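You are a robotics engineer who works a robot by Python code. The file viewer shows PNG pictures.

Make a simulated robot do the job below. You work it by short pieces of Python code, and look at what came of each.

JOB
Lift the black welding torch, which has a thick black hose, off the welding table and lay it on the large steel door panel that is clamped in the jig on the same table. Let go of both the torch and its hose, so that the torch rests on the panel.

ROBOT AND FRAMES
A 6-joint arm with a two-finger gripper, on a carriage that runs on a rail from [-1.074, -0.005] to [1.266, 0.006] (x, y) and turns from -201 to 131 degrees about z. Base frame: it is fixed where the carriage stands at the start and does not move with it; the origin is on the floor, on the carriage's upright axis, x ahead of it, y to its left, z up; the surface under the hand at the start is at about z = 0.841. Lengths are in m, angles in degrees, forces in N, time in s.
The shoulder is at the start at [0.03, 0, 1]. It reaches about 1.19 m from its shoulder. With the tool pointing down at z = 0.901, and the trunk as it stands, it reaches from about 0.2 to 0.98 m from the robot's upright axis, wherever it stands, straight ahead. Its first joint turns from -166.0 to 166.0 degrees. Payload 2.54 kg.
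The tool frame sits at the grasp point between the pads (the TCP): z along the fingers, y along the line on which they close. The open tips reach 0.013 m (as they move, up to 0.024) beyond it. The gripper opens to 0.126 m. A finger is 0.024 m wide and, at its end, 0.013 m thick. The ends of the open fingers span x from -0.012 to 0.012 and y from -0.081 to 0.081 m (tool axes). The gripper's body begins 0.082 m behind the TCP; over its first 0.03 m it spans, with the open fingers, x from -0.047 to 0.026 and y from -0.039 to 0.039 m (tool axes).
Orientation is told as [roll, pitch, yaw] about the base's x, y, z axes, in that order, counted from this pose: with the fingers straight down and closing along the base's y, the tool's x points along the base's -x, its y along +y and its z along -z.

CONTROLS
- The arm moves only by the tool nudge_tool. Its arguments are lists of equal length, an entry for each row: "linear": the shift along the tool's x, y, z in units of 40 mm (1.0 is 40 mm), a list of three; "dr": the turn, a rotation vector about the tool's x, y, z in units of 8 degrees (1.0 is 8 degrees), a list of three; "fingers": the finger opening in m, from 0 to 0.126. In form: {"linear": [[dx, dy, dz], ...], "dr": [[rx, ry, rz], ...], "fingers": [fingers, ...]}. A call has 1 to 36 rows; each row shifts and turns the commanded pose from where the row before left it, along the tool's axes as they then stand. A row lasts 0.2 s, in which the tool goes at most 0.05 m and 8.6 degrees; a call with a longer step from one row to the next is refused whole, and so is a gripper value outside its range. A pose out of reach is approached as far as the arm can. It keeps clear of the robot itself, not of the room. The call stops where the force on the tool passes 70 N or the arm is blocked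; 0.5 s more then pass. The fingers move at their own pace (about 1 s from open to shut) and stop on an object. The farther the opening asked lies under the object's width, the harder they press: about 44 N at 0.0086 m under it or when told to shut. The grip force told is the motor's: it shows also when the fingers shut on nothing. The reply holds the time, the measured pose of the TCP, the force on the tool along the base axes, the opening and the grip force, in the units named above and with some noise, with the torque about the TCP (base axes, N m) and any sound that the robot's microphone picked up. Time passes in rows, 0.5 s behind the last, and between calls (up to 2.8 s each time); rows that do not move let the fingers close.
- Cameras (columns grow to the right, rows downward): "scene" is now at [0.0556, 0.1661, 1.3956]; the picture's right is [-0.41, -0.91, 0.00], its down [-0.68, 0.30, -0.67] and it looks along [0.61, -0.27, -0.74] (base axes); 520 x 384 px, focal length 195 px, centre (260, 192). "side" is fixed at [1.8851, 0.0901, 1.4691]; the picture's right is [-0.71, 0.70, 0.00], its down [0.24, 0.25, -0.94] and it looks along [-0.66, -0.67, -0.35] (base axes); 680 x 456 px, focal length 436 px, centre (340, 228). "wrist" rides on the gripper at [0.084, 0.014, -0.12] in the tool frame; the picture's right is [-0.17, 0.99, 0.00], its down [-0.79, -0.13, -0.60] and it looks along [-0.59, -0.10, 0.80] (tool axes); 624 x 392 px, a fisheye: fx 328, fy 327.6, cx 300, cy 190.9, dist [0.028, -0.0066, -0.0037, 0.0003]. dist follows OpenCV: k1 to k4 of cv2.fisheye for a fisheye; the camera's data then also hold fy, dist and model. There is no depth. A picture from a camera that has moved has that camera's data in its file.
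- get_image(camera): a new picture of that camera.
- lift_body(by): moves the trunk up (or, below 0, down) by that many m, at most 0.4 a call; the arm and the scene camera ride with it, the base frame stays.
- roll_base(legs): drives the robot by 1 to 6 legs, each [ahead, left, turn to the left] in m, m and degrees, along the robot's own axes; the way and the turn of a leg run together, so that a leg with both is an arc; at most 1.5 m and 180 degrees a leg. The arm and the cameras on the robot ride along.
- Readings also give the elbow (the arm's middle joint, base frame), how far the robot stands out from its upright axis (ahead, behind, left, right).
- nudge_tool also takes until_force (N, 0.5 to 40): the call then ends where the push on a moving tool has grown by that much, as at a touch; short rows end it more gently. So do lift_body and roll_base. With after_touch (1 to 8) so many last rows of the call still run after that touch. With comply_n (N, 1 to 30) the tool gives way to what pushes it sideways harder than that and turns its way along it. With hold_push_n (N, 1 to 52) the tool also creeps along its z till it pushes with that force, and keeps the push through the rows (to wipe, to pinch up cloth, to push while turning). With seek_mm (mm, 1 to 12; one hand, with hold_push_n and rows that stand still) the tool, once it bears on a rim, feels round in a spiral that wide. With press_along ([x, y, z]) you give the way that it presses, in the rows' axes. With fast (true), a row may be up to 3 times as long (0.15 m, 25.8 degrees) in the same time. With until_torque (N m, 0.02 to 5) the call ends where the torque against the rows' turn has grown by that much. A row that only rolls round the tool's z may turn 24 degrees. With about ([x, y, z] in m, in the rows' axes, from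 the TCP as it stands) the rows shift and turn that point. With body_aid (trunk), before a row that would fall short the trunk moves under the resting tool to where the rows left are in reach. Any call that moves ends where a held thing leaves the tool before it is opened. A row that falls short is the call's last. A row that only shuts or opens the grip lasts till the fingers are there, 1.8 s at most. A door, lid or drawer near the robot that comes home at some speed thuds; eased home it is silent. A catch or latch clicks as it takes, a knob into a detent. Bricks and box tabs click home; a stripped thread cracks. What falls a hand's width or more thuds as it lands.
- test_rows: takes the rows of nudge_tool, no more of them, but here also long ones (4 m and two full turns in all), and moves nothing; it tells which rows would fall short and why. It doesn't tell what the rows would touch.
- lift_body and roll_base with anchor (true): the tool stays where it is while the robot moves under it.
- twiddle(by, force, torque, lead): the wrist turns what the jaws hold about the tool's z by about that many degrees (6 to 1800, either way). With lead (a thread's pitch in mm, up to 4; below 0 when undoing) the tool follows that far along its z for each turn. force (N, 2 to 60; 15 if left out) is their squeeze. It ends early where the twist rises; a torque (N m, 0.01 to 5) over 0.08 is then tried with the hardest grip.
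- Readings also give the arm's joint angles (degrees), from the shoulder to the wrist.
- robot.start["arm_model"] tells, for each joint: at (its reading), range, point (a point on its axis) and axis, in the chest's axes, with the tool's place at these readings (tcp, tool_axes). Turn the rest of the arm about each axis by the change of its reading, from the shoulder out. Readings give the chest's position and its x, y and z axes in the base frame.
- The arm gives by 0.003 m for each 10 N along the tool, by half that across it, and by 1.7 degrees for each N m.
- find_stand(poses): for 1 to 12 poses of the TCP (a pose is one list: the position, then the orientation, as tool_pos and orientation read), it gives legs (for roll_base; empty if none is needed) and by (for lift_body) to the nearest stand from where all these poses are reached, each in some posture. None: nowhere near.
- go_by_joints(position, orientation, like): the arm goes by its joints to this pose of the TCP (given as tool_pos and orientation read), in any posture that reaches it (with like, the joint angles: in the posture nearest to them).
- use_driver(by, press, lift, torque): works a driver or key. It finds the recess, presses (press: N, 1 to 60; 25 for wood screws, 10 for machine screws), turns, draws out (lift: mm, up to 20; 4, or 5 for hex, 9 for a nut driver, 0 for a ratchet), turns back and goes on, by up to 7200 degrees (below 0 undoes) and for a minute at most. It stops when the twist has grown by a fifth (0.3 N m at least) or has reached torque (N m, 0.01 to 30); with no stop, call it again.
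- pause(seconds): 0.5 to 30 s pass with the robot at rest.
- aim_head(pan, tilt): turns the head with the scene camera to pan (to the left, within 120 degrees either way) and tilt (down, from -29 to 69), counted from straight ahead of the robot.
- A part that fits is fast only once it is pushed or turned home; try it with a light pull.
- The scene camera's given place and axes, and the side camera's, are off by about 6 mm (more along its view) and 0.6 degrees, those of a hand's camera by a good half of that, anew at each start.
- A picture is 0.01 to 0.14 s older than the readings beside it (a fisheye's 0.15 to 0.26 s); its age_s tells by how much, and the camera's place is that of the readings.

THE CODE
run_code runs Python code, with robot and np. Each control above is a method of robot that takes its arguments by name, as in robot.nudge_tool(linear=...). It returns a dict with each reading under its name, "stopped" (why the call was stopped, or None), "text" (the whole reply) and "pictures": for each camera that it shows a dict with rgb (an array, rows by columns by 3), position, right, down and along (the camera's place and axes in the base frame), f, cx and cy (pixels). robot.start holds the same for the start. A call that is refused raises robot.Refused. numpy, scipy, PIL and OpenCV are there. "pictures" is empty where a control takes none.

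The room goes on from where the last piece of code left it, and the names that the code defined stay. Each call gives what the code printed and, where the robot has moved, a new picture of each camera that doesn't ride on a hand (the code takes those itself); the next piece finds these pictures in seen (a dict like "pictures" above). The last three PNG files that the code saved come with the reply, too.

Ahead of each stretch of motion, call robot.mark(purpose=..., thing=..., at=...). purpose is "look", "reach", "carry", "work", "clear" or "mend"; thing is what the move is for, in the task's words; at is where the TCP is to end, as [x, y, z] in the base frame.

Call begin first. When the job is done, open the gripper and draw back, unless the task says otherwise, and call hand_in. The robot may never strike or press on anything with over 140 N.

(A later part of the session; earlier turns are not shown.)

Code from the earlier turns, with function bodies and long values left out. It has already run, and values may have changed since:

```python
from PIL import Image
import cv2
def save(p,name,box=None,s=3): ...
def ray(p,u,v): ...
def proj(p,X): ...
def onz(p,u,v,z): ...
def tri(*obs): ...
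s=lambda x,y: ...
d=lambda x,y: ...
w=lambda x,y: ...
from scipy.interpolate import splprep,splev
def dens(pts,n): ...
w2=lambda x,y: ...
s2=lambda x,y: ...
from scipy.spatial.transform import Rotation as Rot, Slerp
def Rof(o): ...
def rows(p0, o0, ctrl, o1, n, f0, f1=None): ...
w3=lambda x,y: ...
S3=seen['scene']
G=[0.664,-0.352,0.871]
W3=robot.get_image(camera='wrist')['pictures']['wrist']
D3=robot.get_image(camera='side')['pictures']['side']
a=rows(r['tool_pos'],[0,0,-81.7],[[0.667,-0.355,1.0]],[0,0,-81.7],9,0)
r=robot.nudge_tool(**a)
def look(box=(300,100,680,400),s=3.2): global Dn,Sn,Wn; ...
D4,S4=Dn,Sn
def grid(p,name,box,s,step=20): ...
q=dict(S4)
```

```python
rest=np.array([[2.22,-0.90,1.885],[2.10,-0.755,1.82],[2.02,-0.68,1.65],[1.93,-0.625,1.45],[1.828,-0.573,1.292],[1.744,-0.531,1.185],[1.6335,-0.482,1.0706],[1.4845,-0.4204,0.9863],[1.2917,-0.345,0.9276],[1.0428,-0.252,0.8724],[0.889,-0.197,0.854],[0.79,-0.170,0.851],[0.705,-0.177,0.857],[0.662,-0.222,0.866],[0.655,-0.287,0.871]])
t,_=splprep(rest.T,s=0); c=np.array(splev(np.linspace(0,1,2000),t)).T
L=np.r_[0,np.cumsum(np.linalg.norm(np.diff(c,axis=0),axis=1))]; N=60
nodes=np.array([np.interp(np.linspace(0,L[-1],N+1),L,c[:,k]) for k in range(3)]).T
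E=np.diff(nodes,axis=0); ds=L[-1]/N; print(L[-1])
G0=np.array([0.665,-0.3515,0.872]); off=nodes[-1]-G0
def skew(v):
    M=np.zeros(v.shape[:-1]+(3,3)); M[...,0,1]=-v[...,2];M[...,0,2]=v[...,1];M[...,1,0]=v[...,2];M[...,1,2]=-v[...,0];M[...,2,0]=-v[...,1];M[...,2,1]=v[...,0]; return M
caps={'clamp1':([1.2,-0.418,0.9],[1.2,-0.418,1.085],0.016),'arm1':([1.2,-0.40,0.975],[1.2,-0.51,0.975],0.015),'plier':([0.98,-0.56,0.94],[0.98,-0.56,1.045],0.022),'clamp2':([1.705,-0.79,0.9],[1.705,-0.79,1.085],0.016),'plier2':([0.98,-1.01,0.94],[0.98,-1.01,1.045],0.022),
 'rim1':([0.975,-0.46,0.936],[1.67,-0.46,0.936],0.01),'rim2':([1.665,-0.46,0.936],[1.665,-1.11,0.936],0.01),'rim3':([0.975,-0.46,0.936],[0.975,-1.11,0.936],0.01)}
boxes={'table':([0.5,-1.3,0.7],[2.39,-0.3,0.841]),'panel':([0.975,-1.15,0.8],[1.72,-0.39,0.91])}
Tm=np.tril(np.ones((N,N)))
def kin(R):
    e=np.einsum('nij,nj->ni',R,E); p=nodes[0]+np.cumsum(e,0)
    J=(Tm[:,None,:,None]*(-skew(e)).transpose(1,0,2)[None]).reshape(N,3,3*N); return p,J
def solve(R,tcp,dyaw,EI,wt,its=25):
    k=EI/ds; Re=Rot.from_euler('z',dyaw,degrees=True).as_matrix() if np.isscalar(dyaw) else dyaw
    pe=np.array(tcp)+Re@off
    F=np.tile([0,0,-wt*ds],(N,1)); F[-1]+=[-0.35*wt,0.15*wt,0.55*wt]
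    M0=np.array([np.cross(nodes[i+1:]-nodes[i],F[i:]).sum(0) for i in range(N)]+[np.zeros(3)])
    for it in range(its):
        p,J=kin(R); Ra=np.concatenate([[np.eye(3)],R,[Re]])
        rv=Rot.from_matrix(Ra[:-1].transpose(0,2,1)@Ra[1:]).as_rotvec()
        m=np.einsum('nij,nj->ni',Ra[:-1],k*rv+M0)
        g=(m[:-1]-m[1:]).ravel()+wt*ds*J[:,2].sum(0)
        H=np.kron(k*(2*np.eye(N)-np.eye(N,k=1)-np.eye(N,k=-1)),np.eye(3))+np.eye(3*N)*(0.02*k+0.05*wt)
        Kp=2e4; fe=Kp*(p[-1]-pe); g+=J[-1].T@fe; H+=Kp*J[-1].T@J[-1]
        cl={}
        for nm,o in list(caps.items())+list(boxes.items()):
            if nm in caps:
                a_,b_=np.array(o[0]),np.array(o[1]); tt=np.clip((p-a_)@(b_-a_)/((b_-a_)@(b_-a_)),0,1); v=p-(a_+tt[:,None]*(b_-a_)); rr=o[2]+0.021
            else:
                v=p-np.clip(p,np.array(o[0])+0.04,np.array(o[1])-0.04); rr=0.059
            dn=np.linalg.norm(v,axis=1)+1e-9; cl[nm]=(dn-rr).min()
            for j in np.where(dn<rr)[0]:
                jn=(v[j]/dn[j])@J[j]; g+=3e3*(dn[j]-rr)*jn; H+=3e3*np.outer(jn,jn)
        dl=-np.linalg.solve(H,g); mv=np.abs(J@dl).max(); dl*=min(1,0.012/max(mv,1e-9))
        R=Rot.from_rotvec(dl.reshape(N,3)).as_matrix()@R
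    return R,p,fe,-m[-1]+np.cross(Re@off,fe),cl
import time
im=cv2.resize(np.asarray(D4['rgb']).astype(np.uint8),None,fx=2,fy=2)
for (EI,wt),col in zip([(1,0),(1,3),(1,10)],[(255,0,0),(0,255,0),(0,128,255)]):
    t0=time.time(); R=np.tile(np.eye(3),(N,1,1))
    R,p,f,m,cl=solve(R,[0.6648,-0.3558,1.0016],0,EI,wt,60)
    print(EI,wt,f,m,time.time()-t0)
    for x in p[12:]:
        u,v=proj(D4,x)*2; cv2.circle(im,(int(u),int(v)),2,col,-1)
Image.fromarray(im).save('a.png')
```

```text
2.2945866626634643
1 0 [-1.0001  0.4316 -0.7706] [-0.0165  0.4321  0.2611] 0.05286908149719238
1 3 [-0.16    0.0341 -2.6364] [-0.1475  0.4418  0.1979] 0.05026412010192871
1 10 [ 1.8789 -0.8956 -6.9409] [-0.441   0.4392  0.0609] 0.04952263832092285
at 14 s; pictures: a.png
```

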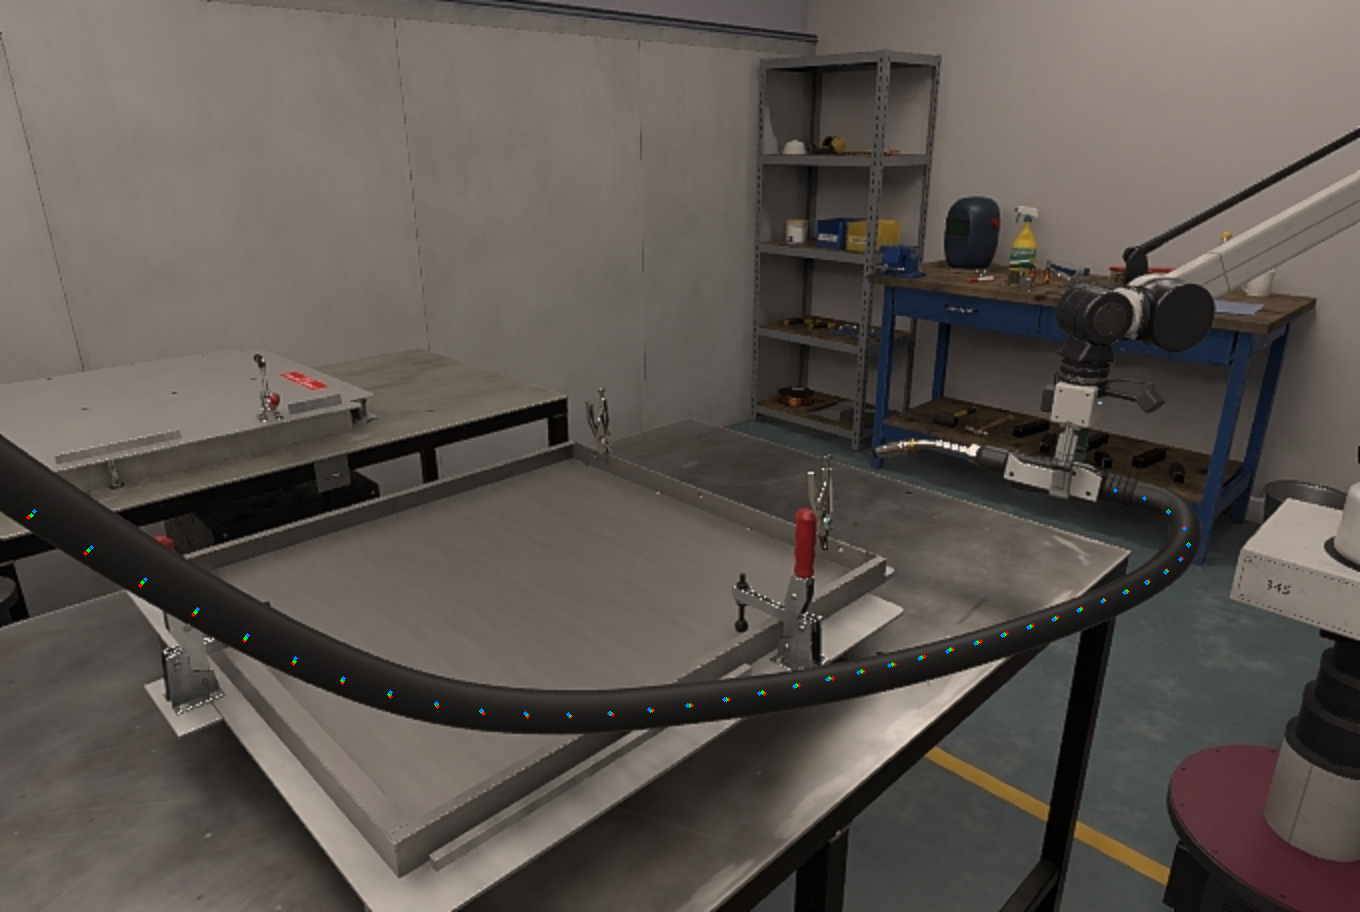

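```python
def runpath(wps,EI=1,wt=3,R=None,start=[0.6648,-0.3558,1.0016,0]):
    if R is None:
        R=np.tile(np.eye(3),(N,1,1)); R,*_=solve(R,start[:3],start[3],EI,wt,60)
    cur=np.array(start,float); out=[]; mincl={}; mm=0
    for wp in wps:
        wp=np.array(wp,float); n=int(max(np.linalg.norm(wp[:3]-cur[:3])/0.01,abs(wp[3]-cur[3])/2))+1
        for i in range(1,n+1):
            q=cur+(wp-cur)*i/n
            R,p,f,m,cl=solve(R,q[:3],q[3],EI,wt,8 if i<n else 60)
            for k_ in cl: mincl[k_]=min(mincl.get(k_,9),cl[k_])
        out.append((wp,p,f,m,cl)); cur=wp
    return out,mincl,R
def draw(out,title=''):
    sc=230; im=np.full((int(sc*2.45),int(sc*1.95),3),255,np.uint8)
    T=lambda x:(int((x[0]-0.42)*sc),int((0.15-x[1])*sc)); V=lambda x:(int((x[0]-0.42)*sc),int((1.3+1.85-x[2])*sc))
    for F in (T,V):
        for b in boxes.values(): cv2.rectangle(im,F(b[0]),F(b[1]),(170,170,170))
        for nm,c_ in caps.items(): cv2.line(im,F(c_[0]),F(c_[1]),(200,0,0) if 'rim' not in nm else (90,90,90),max(1,int(2*c_[2]*sc)))
        for i,(wp,p,f,m,cl) in enumerate(out):
            col=[(0,170,0),(0,120,255),(255,150,0),(200,0,200),(0,200,200)][i] if i<len(out)-1 else (0,0,0)
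            tip=wp[:3]+Rot.from_euler('z',wp[3],degrees=True).apply([0.052,-0.293,-0.015])
            cv2.polylines(im,[np.array([F(x) for x in list(p)+[wp[:3],tip]])],False,col,2); cv2.circle(im,F(wp),4,col,-1)
    cv2.putText(im,title,(5,15),0,0.5,(0,0,0)); return im
def compare(cands,**kw):
    ims=[]
    for nm,wps in cands.items():
        out,mc,_=runpath(wps,**kw); ims.append(draw(out,nm))
        print(nm,'min',{k:round(float(v),3) for k,v in mc.items() if v<0.06})
        for wp,p,f,m,cl in out: print('   ',wp,f.round(1),m.round(2),[k for k,v in cl.items() if v<0.002])
    while len(ims)%3: ims.append(ims[0]*0+255)
    Image.fromarray(np.vstack([np.hstack(ims[i:i+3]) for i in range(0,len(ims),3)])).save('a.png')
compare({
'A':[[0.70,-0.42,1.2,0],[1.12,-0.45,1.2,0],[1.12,-0.68,1.05,0],[1.12,-0.68,0.942,0]],
'B':[[0.66,-0.40,1.45,0],[0.66,-0.70,1.45,0],[1.2,-0.70,1.45,-10],[1.2,-0.78,0.942,-10]],
'C':[[0.66,-0.45,1.25,0],[1.38,-0.45,1.25,0],[1.38,-0.75,1.05,-30],[1.38,-0.75,0.942,-30]],
'D':[[0.66,-0.40,1.45,0],[0.66,-0.70,1.45,-20],[1.32,-0.70,1.45,-20],[1.32,-0.82,0.942,-60]],
'E':[[0.66,-0.40,1.45,0],[0.66,-0.70,1.45,10],[1.12,-0.70,1.45,10],[1.1,-0.80,0.942,30]],
'F':[[0.70,-0.42,1.2,0],[1.12,-0.45,1.2,0],[1.12,-0.62,1.05,25],[1.12,-0.62,0.942,25]],
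})
```

```text
A min {'clamp1': -0.009, 'arm1': -0.01, 'rim1': -0.011, 'rim2': 0.0, 'table': -0.0, 'panel': -0.0}
    [ 0.7  -0.42  1.2   0.  ] [-1.7  0.6 -3.6] [-0.13  1.12  0.58] []
    [ 1.12 -0.45  1.2   0.  ] [-4.1  1.5 -4.6] [-0.13  1.92  1.09] []
    [ 1.12 -0.68  1.05  0.  ] [-16.9  26.8  -2. ] [0.6  1.3  6.24] ['clamp1', 'arm1']
    [ 1.12  -0.68   0.942  0.   ] [-17.6  20.7  27.1] [5.32 0.86 6.52] ['clamp1', 'arm1', 'rim1']
B min {'arm1': 0.054, 'rim1': 0.049, 'rim2': -0.004, 'table': -0.0, 'panel': 0.002}
    [ 0.66 -0.4   1.45  0.  ] [-1.9  0.7 -3.8] [-0.03  1.49  0.58] []
    [ 0.66 -0.7   1.45  0.  ] [-2.5  0.7 -3.9] [-0.14  1.71  1.  ] []
    [  1.2   -0.7    1.45 -10.  ] [-5.4  1.3 -4.8] [0.18 2.85 1.55] []
    [  1.2    -0.78    0.942 -10.   ] [-8.   1.2  2.6] [ 0.58 -0.43  3.09] ['rim2']
C min {'clamp1': 0.013, 'arm1': 0.04, 'clamp2': 0.027, 'rim1': -0.0, 'rim2': -0.006, 'table': -0.001, 'panel': 0.002}
    [ 0.66 -0.45  1.25  0.  ] [-1.6  0.6 -3.6] [-0.12  1.16  0.59] []
    [ 1.38 -0.45  1.25  0.  ] [-5.   2.2 -5.1] [-0.07  2.31  1.31] ['table']
    [  1.38  -0.75   1.05 -30.  ] [-4.   1.1 -1.5] [0.27 1.29 1.5 ] ['rim2', 'table']
    [  1.38   -0.75    0.942 -30.   ] [-9.5  1.5 13.7] [ 1.74 -2.04  2.18] ['rim2', 'table']
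D min {'arm1': 0.054, 'clamp2': -0.004, 'rim1': 0.049, 'rim2': -0.008, 'table': -0.001, 'panel': 0.013}
    [ 0.66 -0.4   1.45  0.  ] [-1.9  0.7 -3.8] [-0.03  1.49  0.58] []
    [  0.66  -0.7    1.45 -20.  ] [-2.8  1.1 -3.9] [0.32 1.91 1.37] []
    [  1.32  -0.7    1.45 -20.  ] [-6.   1.6 -4.9] [0.56 3.08 1.56] []
    [  1.32   -0.82    0.942 -60.   ] [-10.2  11.3  13.1] [ 0.91 -2.5   6.46] ['clamp2', 'rim2']
E min {'clamp1': 0.046, 'arm1': -0.004, 'plier': 0.041, 'rim1': -0.005, 'rim2': -0.005, 'rim3': 0.022, 'table': 0.048, 'panel': -0.0}
    [ 0.66 -0.4   1.45  0.  ] [-1.9  0.7 -3.8] [-0.03  1.49  0.58] []
    [ 0.66 -0.7   1.45 10.  ] [-2.2  0.5 -3.9] [-0.33  1.54  0.76] []
    [ 1.12 -0.7   1.45 10.  ] [-4.8  0.9 -4.6] [-0.43  2.39  1.38] []
    [ 1.1   -0.8    0.942 30.   ] [-3.9 -1.2  1.7] [ 0.78 -0.03  1.3 ] ['arm1', 'rim1']
F min {'clamp1': -0.0, 'arm1': -0.001, 'plier': 0.045, 'rim1': -0.013, 'rim2': 0.0, 'rim3': 0.055, 'table': -0.0, 'panel': -0.0}
    [ 0.7  -0.42  1.2   0.  ] [-1.7  0.6 -3.6] [-0.13  1.12  0.58] []
    [ 1.12 -0.45  1.2   0.  ] [-4.1  1.5 -4.6] [-0.13  1.92  1.09] []
    [ 1.12 -0.62  1.05 25.  ] [-4.9  2.1 -3. ] [-0.38  1.13  1.21] ['arm1']
    [ 1.12  -0.62   0.942 25.   ] [-3.4  5.  35.2] [5.42 2.87 0.73] ['rim1', 'table']
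at 14 s; pictures: a.png
```

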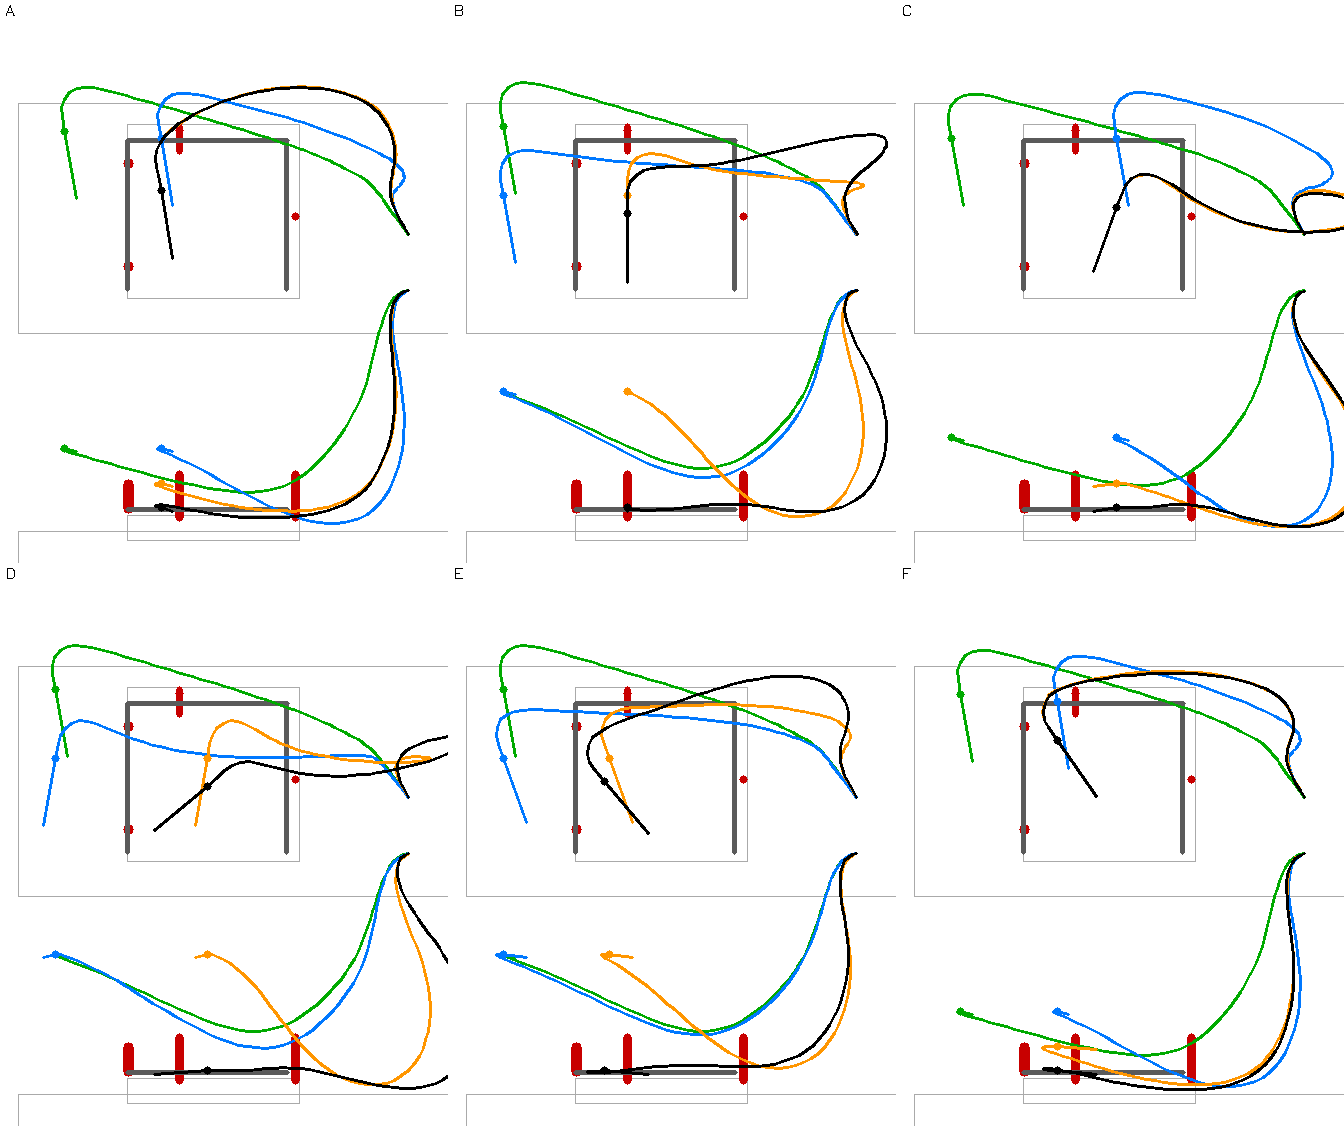

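```python
def runpath(wps,EI=1,wt=3,R=None,start=[0.6648,-0.3558,1.0016,0,0]):
    Re=lambda q:(Rot.from_euler('y',q[4],degrees=True)*Rot.from_euler('z',q[3],degrees=True)).as_matrix()
    if R is None:
        R=np.tile(np.eye(3),(N,1,1)); R,*_=solve(R,start[:3],Re(start),EI,wt,60)
    cur=np.array(start,float); out=[]; mincl={}
    for wp in wps:
        wp=np.array(wp,float); n=int(max(np.linalg.norm(wp[:3]-cur[:3])/0.01,np.abs(wp[3:]-cur[3:]).max()/2))+1
        for i in range(1,n+1):
            q=cur+(wp-cur)*i/n
            R,p,f,m,cl=solve(R,q[:3],Re(q),EI,wt,8 if i<n else 60)
            for k_ in cl: mincl[k_]=min(mincl.get(k_,9),cl[k_])
        out.append((wp,p,f,m,cl)); cur=wp
    return out,mincl,R
pre=[[0.665,-0.356,1.2,0,0],[0.54,-0.45,1.33,3,12],[0.52,-0.75,1.32,20,15]]
compare({
'A':pre+[[1.12,-0.75,1.32,20,15],[1.10,-0.86,1.1,35,8],[1.10,-0.86,0.942,35,0]],
'B':pre+[[1.12,-0.75,1.32,20,15],[1.16,-0.88,1.1,50,8],[1.16,-0.88,0.942,50,0]],
'C':pre+[[1.12,-0.75,1.32,20,15],[1.20,-0.88,1.1,65,8],[1.20,-0.88,0.942,65,0]],
'D':pre+[[1.12,-0.75,1.32,20,15],[1.16,-0.93,1.1,60,8],[1.16,-0.93,0.942,60,0]],
'E':pre+[[1.12,-0.75,1.32,20,15],[1.07,-0.80,1.1,20,8],[1.07,-0.80,0.942,20,0]],
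'F':pre+[[1.12,-0.75,1.32,20,15],[1.25,-0.82,1.1,50,8],[1.25,-0.82,0.942,50,0]],
})
```

```text
A min {'clamp1': 0.017, 'arm1': 0.004, 'rim1': -0.002, 'rim2': -0.0, 'rim3': 0.012, 'panel': 0.0}
    [ 0.665 -0.356  1.2    0.     0.   ] [-1.2  0.4 -3.4] [-0.11  0.97  0.4 ] []
    [ 0.54 -0.45  1.33  3.   12.  ] [ 0.2 -0.  -2.8] [-0.13  0.47  0.12] []
    [ 0.52 -0.75  1.32 20.   15.  ] [ 0.8  0.  -2.7] [-0.27  0.21 -0.09] []
    [ 1.12 -0.75  1.32 20.   15.  ] [-4.   0.7 -4. ] [-0.49  1.36  1.22] ['rim1', 'rim2']
    [ 1.1  -0.86  1.1  35.    8.  ] [-3.4  1.  -3. ] [-0.43  0.61  1.21] ['rim1']
    [ 1.1   -0.86   0.942 35.     0.   ] [-4.1 -0.8  0.5] [0.49 0.06 1.41] ['rim1', 'panel']
B min {'clamp1': 0.017, 'arm1': 0.013, 'rim1': -0.002, 'rim2': -0.0, 'rim3': 0.037, 'panel': 0.001}
    [ 0.665 -0.356  1.2    0.     0.   ] [-1.2  0.4 -3.4] [-0.11  0.97  0.4 ] []
    [ 0.54 -0.45  1.33  3.   12.  ] [ 0.2 -0.  -2.8] [-0.13  0.47  0.12] []
    [ 0.52 -0.75  1.32 20.   15.  ] [ 0.8  0.  -2.7] [-0.27  0.21 -0.09] []
    [ 1.12 -0.75  1.32 20.   15.  ] [-4.   0.7 -4. ] [-0.49  1.36  1.22] ['rim1', 'rim2']
    [ 1.16 -0.88  1.1  50.    8.  ] [-3.2  0.1 -3.5] [-0.69  0.46  0.77] ['rim1']
    [ 1.16  -0.88   0.942 50.     0.   ] [-3.6 -1.   0.3] [0.48 0.17 1.1 ] ['rim1', 'panel']
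C min {'clamp1': 0.017, 'arm1': 0.001, 'rim1': -0.001, 'rim2': -0.0, 'rim3': 0.05, 'panel': 0.0}
    [ 0.665 -0.356  1.2    0.     0.   ] [-1.2  0.4 -3.4] [-0.11  0.97  0.4 ] []
    [ 0.54 -0.45  1.33  3.   12.  ] [ 0.2 -0.  -2.8] [-0.13  0.47  0.12] []
    [ 0.52 -0.75  1.32 20.   15.  ] [ 0.8  0.  -2.7] [-0.27  0.21 -0.09] []
    [ 1.12 -0.75  1.32 20.   15.  ] [-4.   0.7 -4. ] [-0.49  1.36  1.22] ['rim1', 'rim2']
    [ 1.2  -0.88  1.1  65.    8.  ] [-2.8 -0.7 -4. ] [-0.93  0.25  0.31] ['rim1']
    [ 1.2   -0.88   0.942 65.     0.   ] [-3.2 -2.  -0.2] [0.38 0.22 0.71] ['rim1', 'panel']
D min {'clamp1': 0.017, 'arm1': 0.026, 'rim1': -0.001, 'rim2': -0.0, 'rim3': 0.019, 'panel': -0.0}
    [ 0.665 -0.356  1.2    0.     0.   ] [-1.2  0.4 -3.4] [-0.11  0.97  0.4 ] []
    [ 0.54 -0.45  1.33  3.   12.  ] [ 0.2 -0.  -2.8] [-0.13  0.47  0.12] []
    [ 0.52 -0.75  1.32 20.   15.  ] [ 0.8  0.  -2.7] [-0.27  0.21 -0.09] []
    [ 1.12 -0.75  1.32 20.   15.  ] [-4.   0.7 -4. ] [-0.49  1.36  1.22] ['rim1', 'rim2']
    [ 1.16 -0.93  1.1  60.    8.  ] [-2.8 -0.3 -3.6] [-0.78  0.29  0.5 ] ['rim1']
    [ 1.16  -0.93   0.942 60.     0.   ] [-3.2 -1.1  0.6] [0.4  0.35 0.8 ] ['rim1', 'panel']
E min {'clamp1': 0.017, 'arm1': -0.001, 'plier': 0.034, 'rim1': -0.002, 'rim2': -0.0, 'rim3': 0.012, 'table': 0.058, 'panel': -0.0}
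    [ 0.665 -0.356  1.2    0.     0.   ] [-1.2  0.4 -3.4] [-0.11  0.97  0.4 ] []
    [ 0.54 -0.45  1.33  3.   12.  ] [ 0.2 -0.  -2.8] [-0.13  0.47  0.12] []
    [ 0.52 -0.75  1.32 20.   15.  ] [ 0.8  0.  -2.7] [-0.27  0.21 -0.09] []
    [ 1.12 -0.75  1.32 20.   15.  ] [-4.   0.7 -4. ] [-0.49  1.36  1.22] ['rim1', 'rim2']
    [ 1.07 -0.8   1.1  20.    8.  ] [-3.7  1.8 -2.5] [-0.12  0.75  1.65] ['rim1']
    [ 1.07  -0.8    0.942 20.     0.   ] [-4.5 -0.2  1.3] [ 0.64 -0.1   1.71] ['rim1']
F min {'clamp1': 0.017, 'arm1': 0.01, 'rim1': -0.002, 'rim2': -0.0, 'table': 0.046, 'panel': -0.0}
    [ 0.665 -0.356  1.2    0.     0.   ] [-1.2  0.4 -3.4] [-0.11  0.97  0.4 ] []
    [ 0.54 -0.45  1.33  3.   12.  ] [ 0.2 -0.  -2.8] [-0.13  0.47  0.12] []
    [ 0.52 -0.75  1.32 20.   15.  ] [ 0.8  0.  -2.7] [-0.27  0.21 -0.09] []
    [ 1.12 -0.75  1.32 20.   15.  ] [-4.   0.7 -4. ] [-0.49  1.36  1.22] ['rim1', 'rim2']
    [ 1.25 -0.82  1.1  50.    8.  ] [-3.6 -0.1 -3.9] [-0.86  0.56  0.76] ['rim1']
    [ 1.25  -0.82   0.942 50.     0.   ] [-3.9 -1.1  2.7] [1.   0.35 1.23] ['rim1']
at 14 s; pictures: a.png
```

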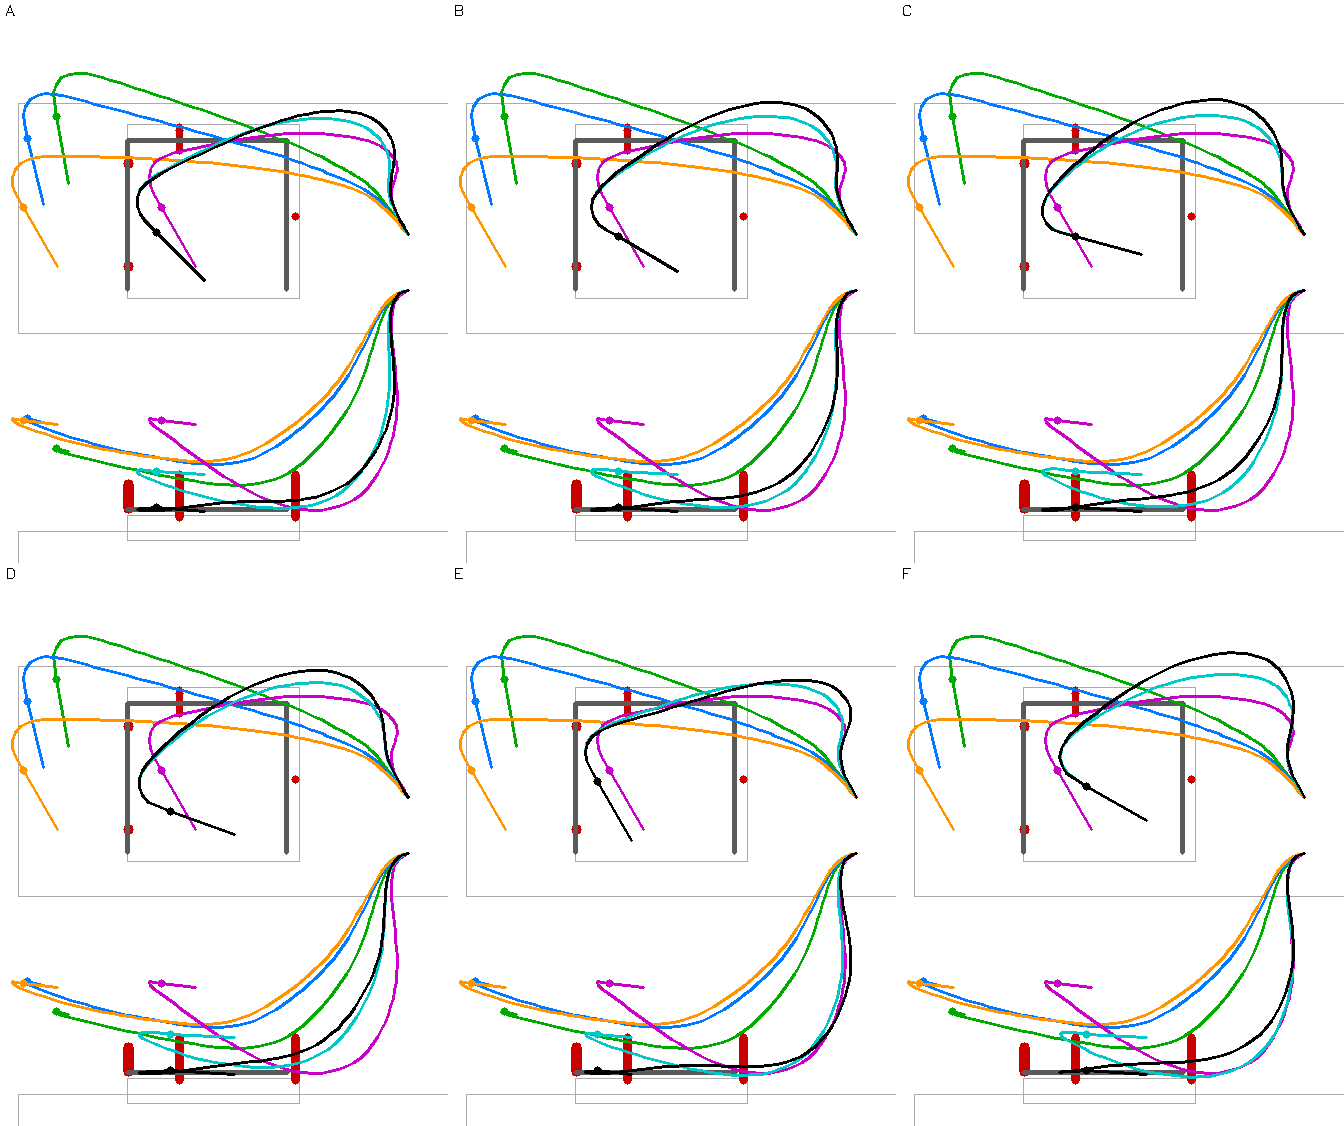

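```python
pre=[[0.665,-0.356,1.22,0,0],[0.58,-0.42,1.38,8,8],[0.54,-0.58,1.42,24,10],[0.54,-0.75,1.38,42,12]]
post=[[1.14,-0.81,1.38,30,12],[1.19,-0.89,1.15,65,6],[1.19,-0.90,0.942,67,0]]
for kw in [dict(EI=1,wt=0.5),dict(EI=0.6,wt=6),dict(EI=1,wt=3)]:
    compare({'A':pre+post},**kw)
for poses in ([[1.19,-0.90,0.935,0,0,-15],[1.19,-0.89,1.15,0,0,-15]],[[1.19,-0.90,0.935,0,0,-15]],[[0.54,-0.75,1.38,0,12,-40]]):
    print(robot.find_stand(poses=poses)['text'])
def ori(dyaw,pitch): return (Rot.from_euler('y',pitch,degrees=True)*Rot.from_euler('z',-81.7+dyaw,degrees=True)).as_euler('xyz',degrees=True)
# reach tests, shifted to the present stand (trunk +0.22, carriage at 0.97)
for tgt,o_ in [([0.54,-0.75,1.38-0.22],ori(42,12)),([1.19-0.81,-0.90,0.93-0.22],ori(67,0)),([1.19-0.81,-0.89,1.15-0.22],ori(65,6)),([1.19-0.81,-0.93,0.93-0.22],ori(67,0))]:
    print(robot.test_rows(**rows(r['tool_pos'],r['orientation'],[tgt],o_,20,0))['text'])
```

```text
Traceback (most recent call last):
  File "code15", line 5, in <module>
    compare({'A':pre+post},**kw)
    ~~~~~~~^^^^^^^^^^^^^^^^^^^^^
  File "code13", line 28, in compare
    out,mc,_=runpath(wps,**kw); ims.append(draw(out,nm))
                                           ~~~~^^^^^^^^
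  File "code13", line 21, in draw
    col=[(0,170,0),(0,120,255),(255,150,0),(200,0,200),(0,200,200)][i] if i<len(out)-1 else (0,0,0)
        ~~~~~~~~~~~~~~~~~~~~~~~~~~~~~~~~~~~~~~~~~~~~~~~~~~~~~~~~~~~^^^
IndexError: list index out of range
at 14 s; pictures: none, as the robot has not moved
```

```python
_draw=draw
def draw(out,title=''): return _draw(out[-6:],title)
for kw in [dict(EI=1,wt=0.5),dict(EI=0.6,wt=6),dict(EI=1,wt=3)]:
    compare({'A':pre+post},**kw)
for poses in ([[1.19,-0.90,0.935,0,0,-15],[1.19,-0.89,1.15,0,0,-15]],[[1.19,-0.90,0.935,0,0,-15]],[[0.54,-0.75,1.38,0,12,-40]]):
    print(robot.find_stand(poses=poses)['text'])
def ori(dyaw,pitch): return (Rot.from_euler('y',pitch,degrees=True)*Rot.from_euler('z',-81.7+dyaw,degrees=True)).as_euler('xyz',degrees=True)
for tgt,o_ in [([0.54,-0.75,1.38-0.22],ori(42,12)),([1.19-0.81,-0.90,0.93-0.22],ori(67,0)),([1.19-0.81,-0.89,1.15-0.22],ori(65,6)),([1.19-0.81,-0.93,0.93-0.22],ori(67,0))]:
    print(robot.test_rows(**rows(r['tool_pos'],r['orientation'],[tgt],o_,20,0))['text'])
```

```text
A min {'clamp1': 0.039, 'arm1': -0.0, 'rim1': -0.001, 'rim2': 0.045, 'rim3': 0.036, 'panel': -0.0}
    [ 0.665 -0.356  1.22   0.     0.   ] [-1.8  0.8 -1.7] [0.02 0.98 0.51] []
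    [ 0.58 -0.42  1.38  8.    8.  ] [-1.2  0.4 -1.3] [-0.02  0.74  0.24] []
    [ 0.54 -0.58  1.42 24.   10.  ] [-0.5  0.  -1.1] [-0.15  0.52 -0.1 ] []
    [ 0.54 -0.75  1.38 42.   12.  ] [ 0.4 -0.2 -0.8] [-0.19  0.24 -0.56] []
    [ 1.14 -0.81  1.38 30.   12.  ] [-4.   0.6 -2.3] [-0.55  1.4   1.13] []
    [ 1.19 -0.89  1.15 65.    6.  ] [-2.9 -0.3 -2.1] [-0.7   0.48  0.38] []
    [ 1.19  -0.9    0.942 67.     0.   ] [-2.7 -0.2  0.9] [0.36 0.35 0.48] ['arm1', 'rim1', 'panel']
A min {'clamp1': 0.045, 'arm1': 0.017, 'rim1': -0.001, 'rim2': -0.0, 'rim3': 0.036, 'panel': -0.0}
    [ 0.665 -0.356  1.22   0.     0.   ] [ 0.3 -0.3 -4.9] [-0.26  0.62  0.13] []
    [ 0.58 -0.42  1.38  8.    8.  ] [ 1.2 -0.6 -5. ] [-0.34  0.41 -0.17] []
    [ 0.54 -0.58  1.42 24.   10.  ] [ 2.  -0.6 -5. ] [-0.46  0.2  -0.45] []
    [ 0.54 -0.75  1.38 42.   12.  ] [ 2.7 -0.5 -4.9] [-0.49 -0.06 -0.73] []
    [ 1.14 -0.81  1.38 30.   12.  ] [-2.4 -0.4 -5.3] [-0.75  0.8   0.62] ['rim1', 'rim2']
    [ 1.19 -0.89  1.15 65.    6.  ] [-1.5 -0.5 -5.4] [-0.85 -0.01  0.26] ['rim1']
    [ 1.19  -0.9    0.942 67.     0.   ] [-1.9 -1.5 -1.5] [0.2  0.08 0.51] ['rim1', 'panel']
A min {'clamp1': 0.037, 'arm1': 0.007, 'rim1': -0.001, 'rim2': 0.012, 'rim3': 0.037, 'panel': -0.0}
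    [ 0.665 -0.356  1.22   0.     0.   ] [-1.3  0.4 -3.4] [-0.1   1.01  0.42] []
    [ 0.58 -0.42  1.38  8.    8.  ] [-0.4  0.  -3.2] [-0.18  0.74  0.08] []
    [ 0.54 -0.58  1.42 24.   10.  ] [ 0.5 -0.3 -3. ] [-0.34  0.5  -0.3 ] []
    [ 0.54 -0.75  1.38 42.   12.  ] [ 1.5 -0.4 -2.8] [-0.39  0.17 -0.76] []
    [ 1.14 -0.81  1.38 30.   12.  ] [-4.1  0.2 -4.2] [-0.81  1.43  1.07] []
    [ 1.19 -0.89  1.15 65.    6.  ] [-2.9 -0.7 -4.1] [-1.    0.37  0.35] []
    [ 1.19  -0.9    0.942 67.     0.   ] [-3.1 -2.   0. ] [0.35 0.29 0.63] ['rim1', 'panel']
legs: [[0.9698, 0.0038, 0.0], [0.0, 0.0, -15.0]]
by: 0.2
legs: [[0.9698, 0.0038, 0.0]]
by: 0.1
legs: [[0.2302, 0.0006, 0.0]]
by: 0.2
every row is in reach
every row is in reach
every row is in reach
would fall short: row 20 (row 20: joint 2 at its end (1 is at the shoulder); short by 0.004 m and 0.0 degrees; the last pose is in reach with the trunk moved by -0.05 m; with body_aid the robot looks for a place from which the rows are in reach)
at 14 s; pictures: scene, side, a.png
```

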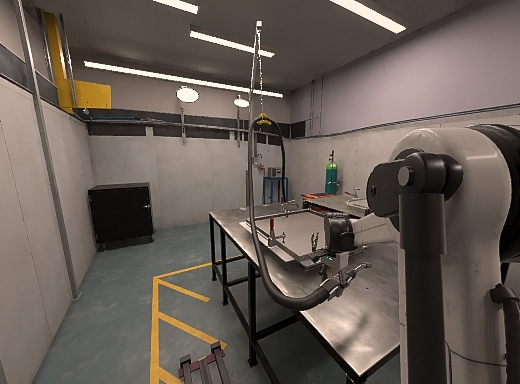

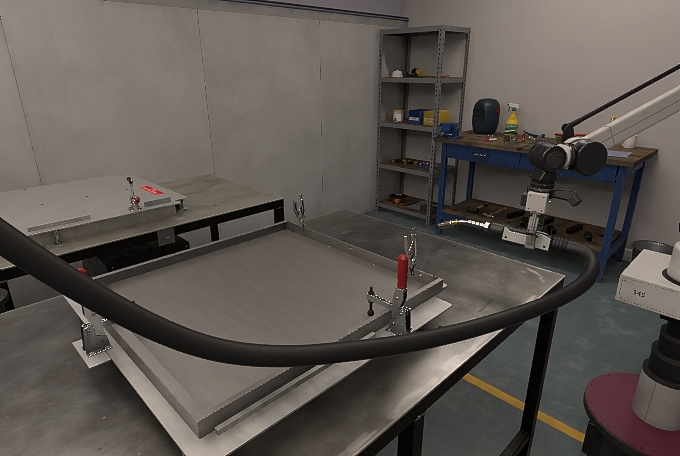

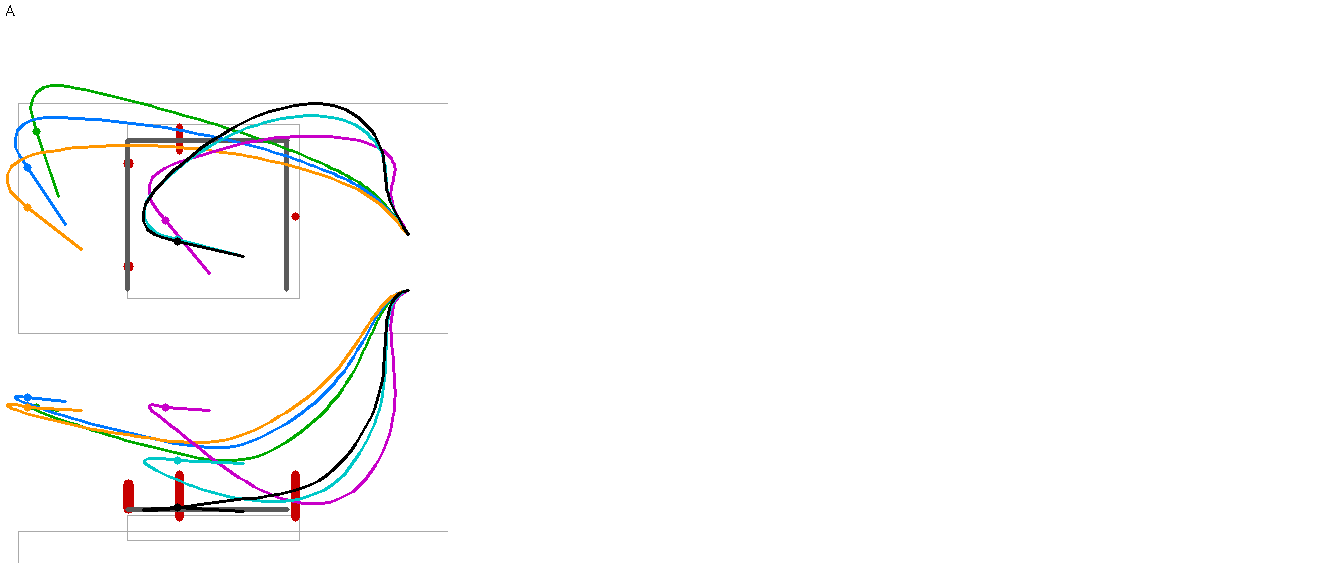

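```python
robot.mark(purpose="carry",thing="black welding torch",at=[0.53,-0.74,1.38])
r=robot.lift_body(by=0.2); print(r['text'])
arc=rows(r['tool_pos'],ori(0,0),[[0.58,-0.36,1.42],[0.52,-0.52,1.46],[0.53,-0.74,1.38]],ori(38,13),26,0)
print(robot.test_rows(**arc)['text'])
look((0,0,680,456),2)
def overlay(p,name='b.png',s=2,cam=None):
    cam=cam or Dn
    im=cv2.resize(np.asarray(cam['rgb']).astype(np.uint8),None,fx=s,fy=s,interpolation=cv2.INTER_CUBIC)
    for x in p:
        if (x-cam['position'])@cam['along']>0.1:
            u,v=proj(cam,x)*s; cv2.circle(im,(int(u),int(v)),2,(0,255,0),-1)
    Image.fromarray(im).save(name)
out,mc,Rm=runpath([list(r['tool_pos'])+[0,0]]); overlay(out[-1][1]); print(out[-1][2:4])
```

```text
clock: 17.3
tool_pos: [0.6638, -0.356, 1.1997]
orientation: [-0.7, 0.3, -81.5]
ft_force: [-1.8, -0.2, -19.1]
moment: [0.17, 0.93, 0.55]
grip_width: 0.0426
grasp_force: 37.6
joint angles: [36.8, 16.8, 0.0, 117.6, -0.3, 90.7, 44.7]
elbow: [0.2947, -0.079, 1.6272]
trunk travel left (down, up): [-0.42, 0.07]
robot x, y, heading: [0.1649, -0.0008, 0.0]
stands out: [1.337, 1.465, 0.305, 0.41]
chest position: [0.1614, 0.0008, 1.2003]
chest axes: [[1.0, 0.0, -0.0007], [0.0, 1.0, 0.0005], [0.0007, -0.0005, 1.0]]
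head pan, tilt: [-27.1, 10.1]
every row is in reach
(array([-1.1642,  0.4137, -3.356 ]), array([-0.1112,  0.9624,  0.4013]))
at 17 s; pictures: scene, side, a.png, b.png
```

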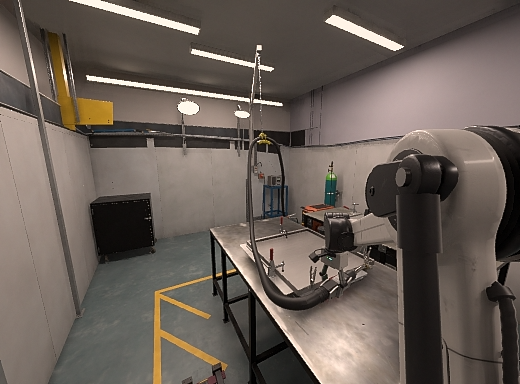

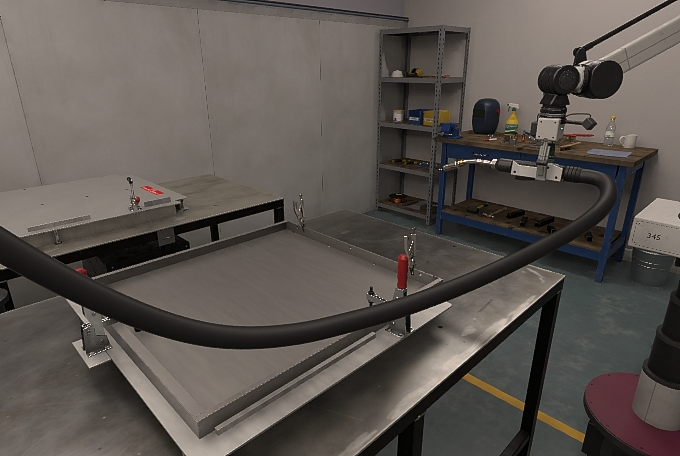

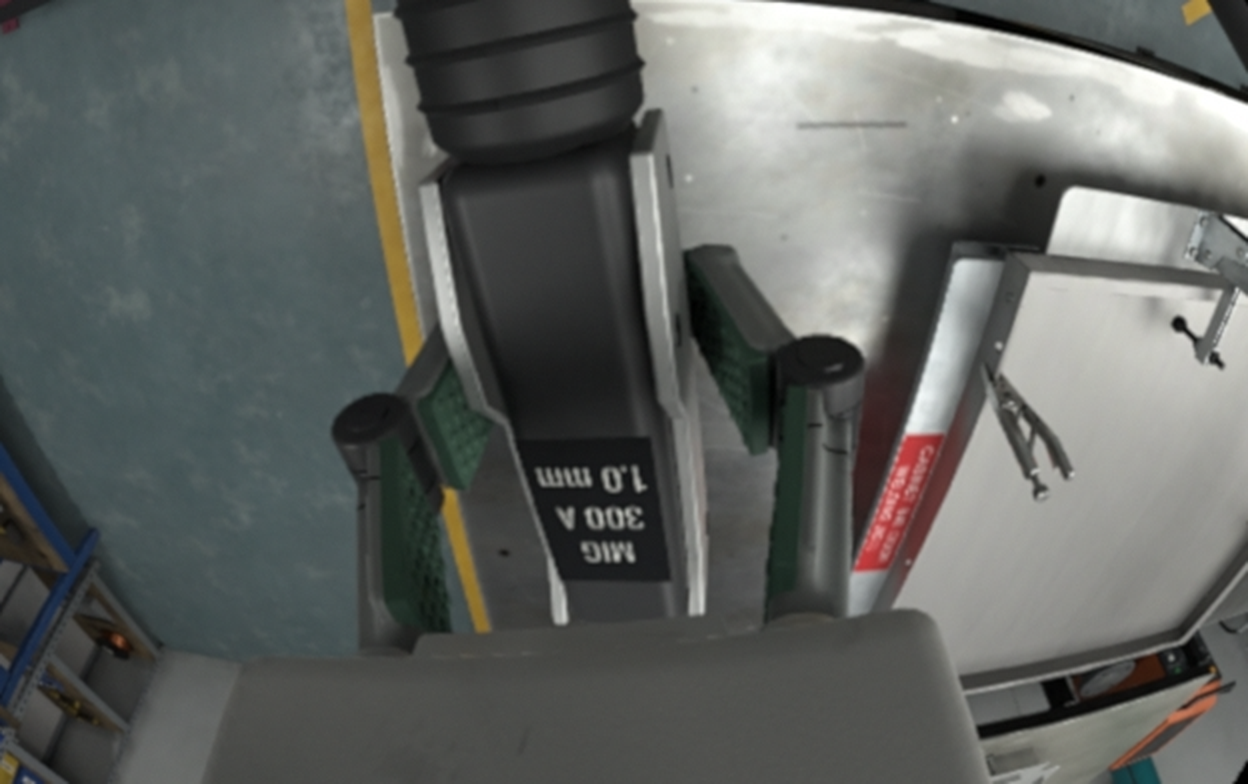

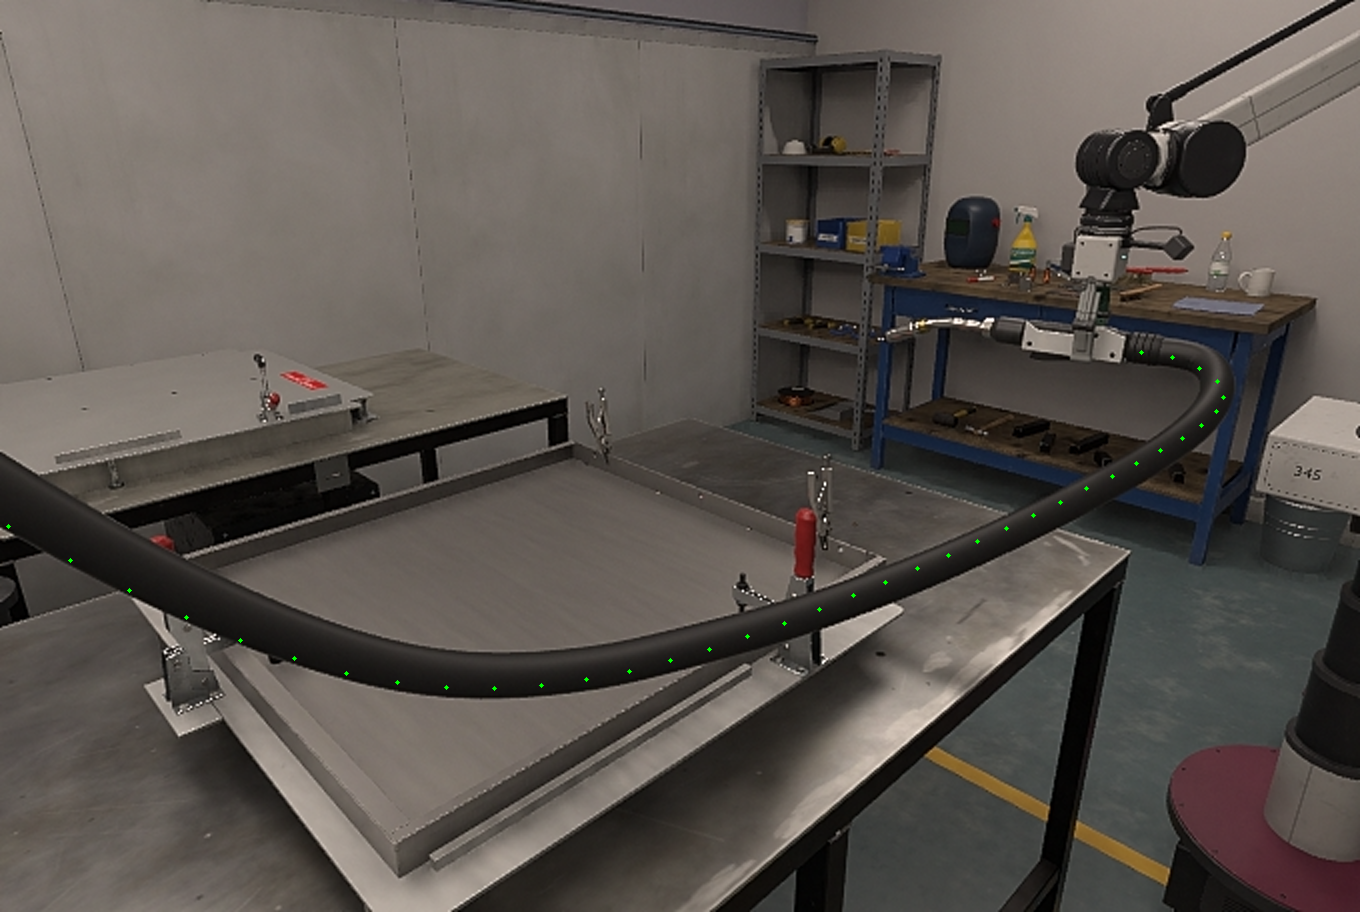

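```python
robot.mark(purpose="carry",thing="black welding torch",at=[0.53,-0.74,1.38])
r=robot.nudge_tool(**arc); print(r['text'])
look((0,0,680,456),2)
hist=[[0.664,-0.356,1.2,0,0],[0.58,-0.42,1.38,14,5],[0.54,-0.58,1.42,26,9],list(r['tool_pos'])+[38,13]]
out,mc,Rm=runpath(hist); overlay(out[-1][1]); overlay(out[-1][1],'c.png',2.5,Sn); print(out[-1][2:4])
```

```text
clock: 23.1
tool_pos: [0.5301, -0.7397, 1.3808]
orientation: [-8.8, 7.9, -47.3]
ft_force: [4.0, -0.3, -18.1]
moment: [-0.34, -0.22, -1.22]
grip_width: 0.0426
grasp_force: 37.8
joint angles: [62.3, 49.9, 0.0, 72.3, -10.6, 95.2, -16.1]
elbow: [0.3486, -0.3012, 1.4877]
joints allow a turn about the tool's z of: [190.0, -150.0]
trunk travel left (down, up): [-0.42, 0.07]
robot x, y, heading: [0.1649, -0.0008, 0.0]
stands out: [1.337, 1.465, 0.304, 0.792]
chest position: [0.1614, 0.0003, 1.2001]
chest axes: [[1.0, 0.0001, -0.0007], [-0.0001, 1.0, 0.001], [0.0007, -0.001, 1.0]]
head pan, tilt: [-27.1, 10.1]
(array([ 1.4271, -0.3651, -2.7294]), array([-0.3731,  0.1664, -0.6744]))
at 23 s; pictures: scene, side, a.png, b.png, c.png
```

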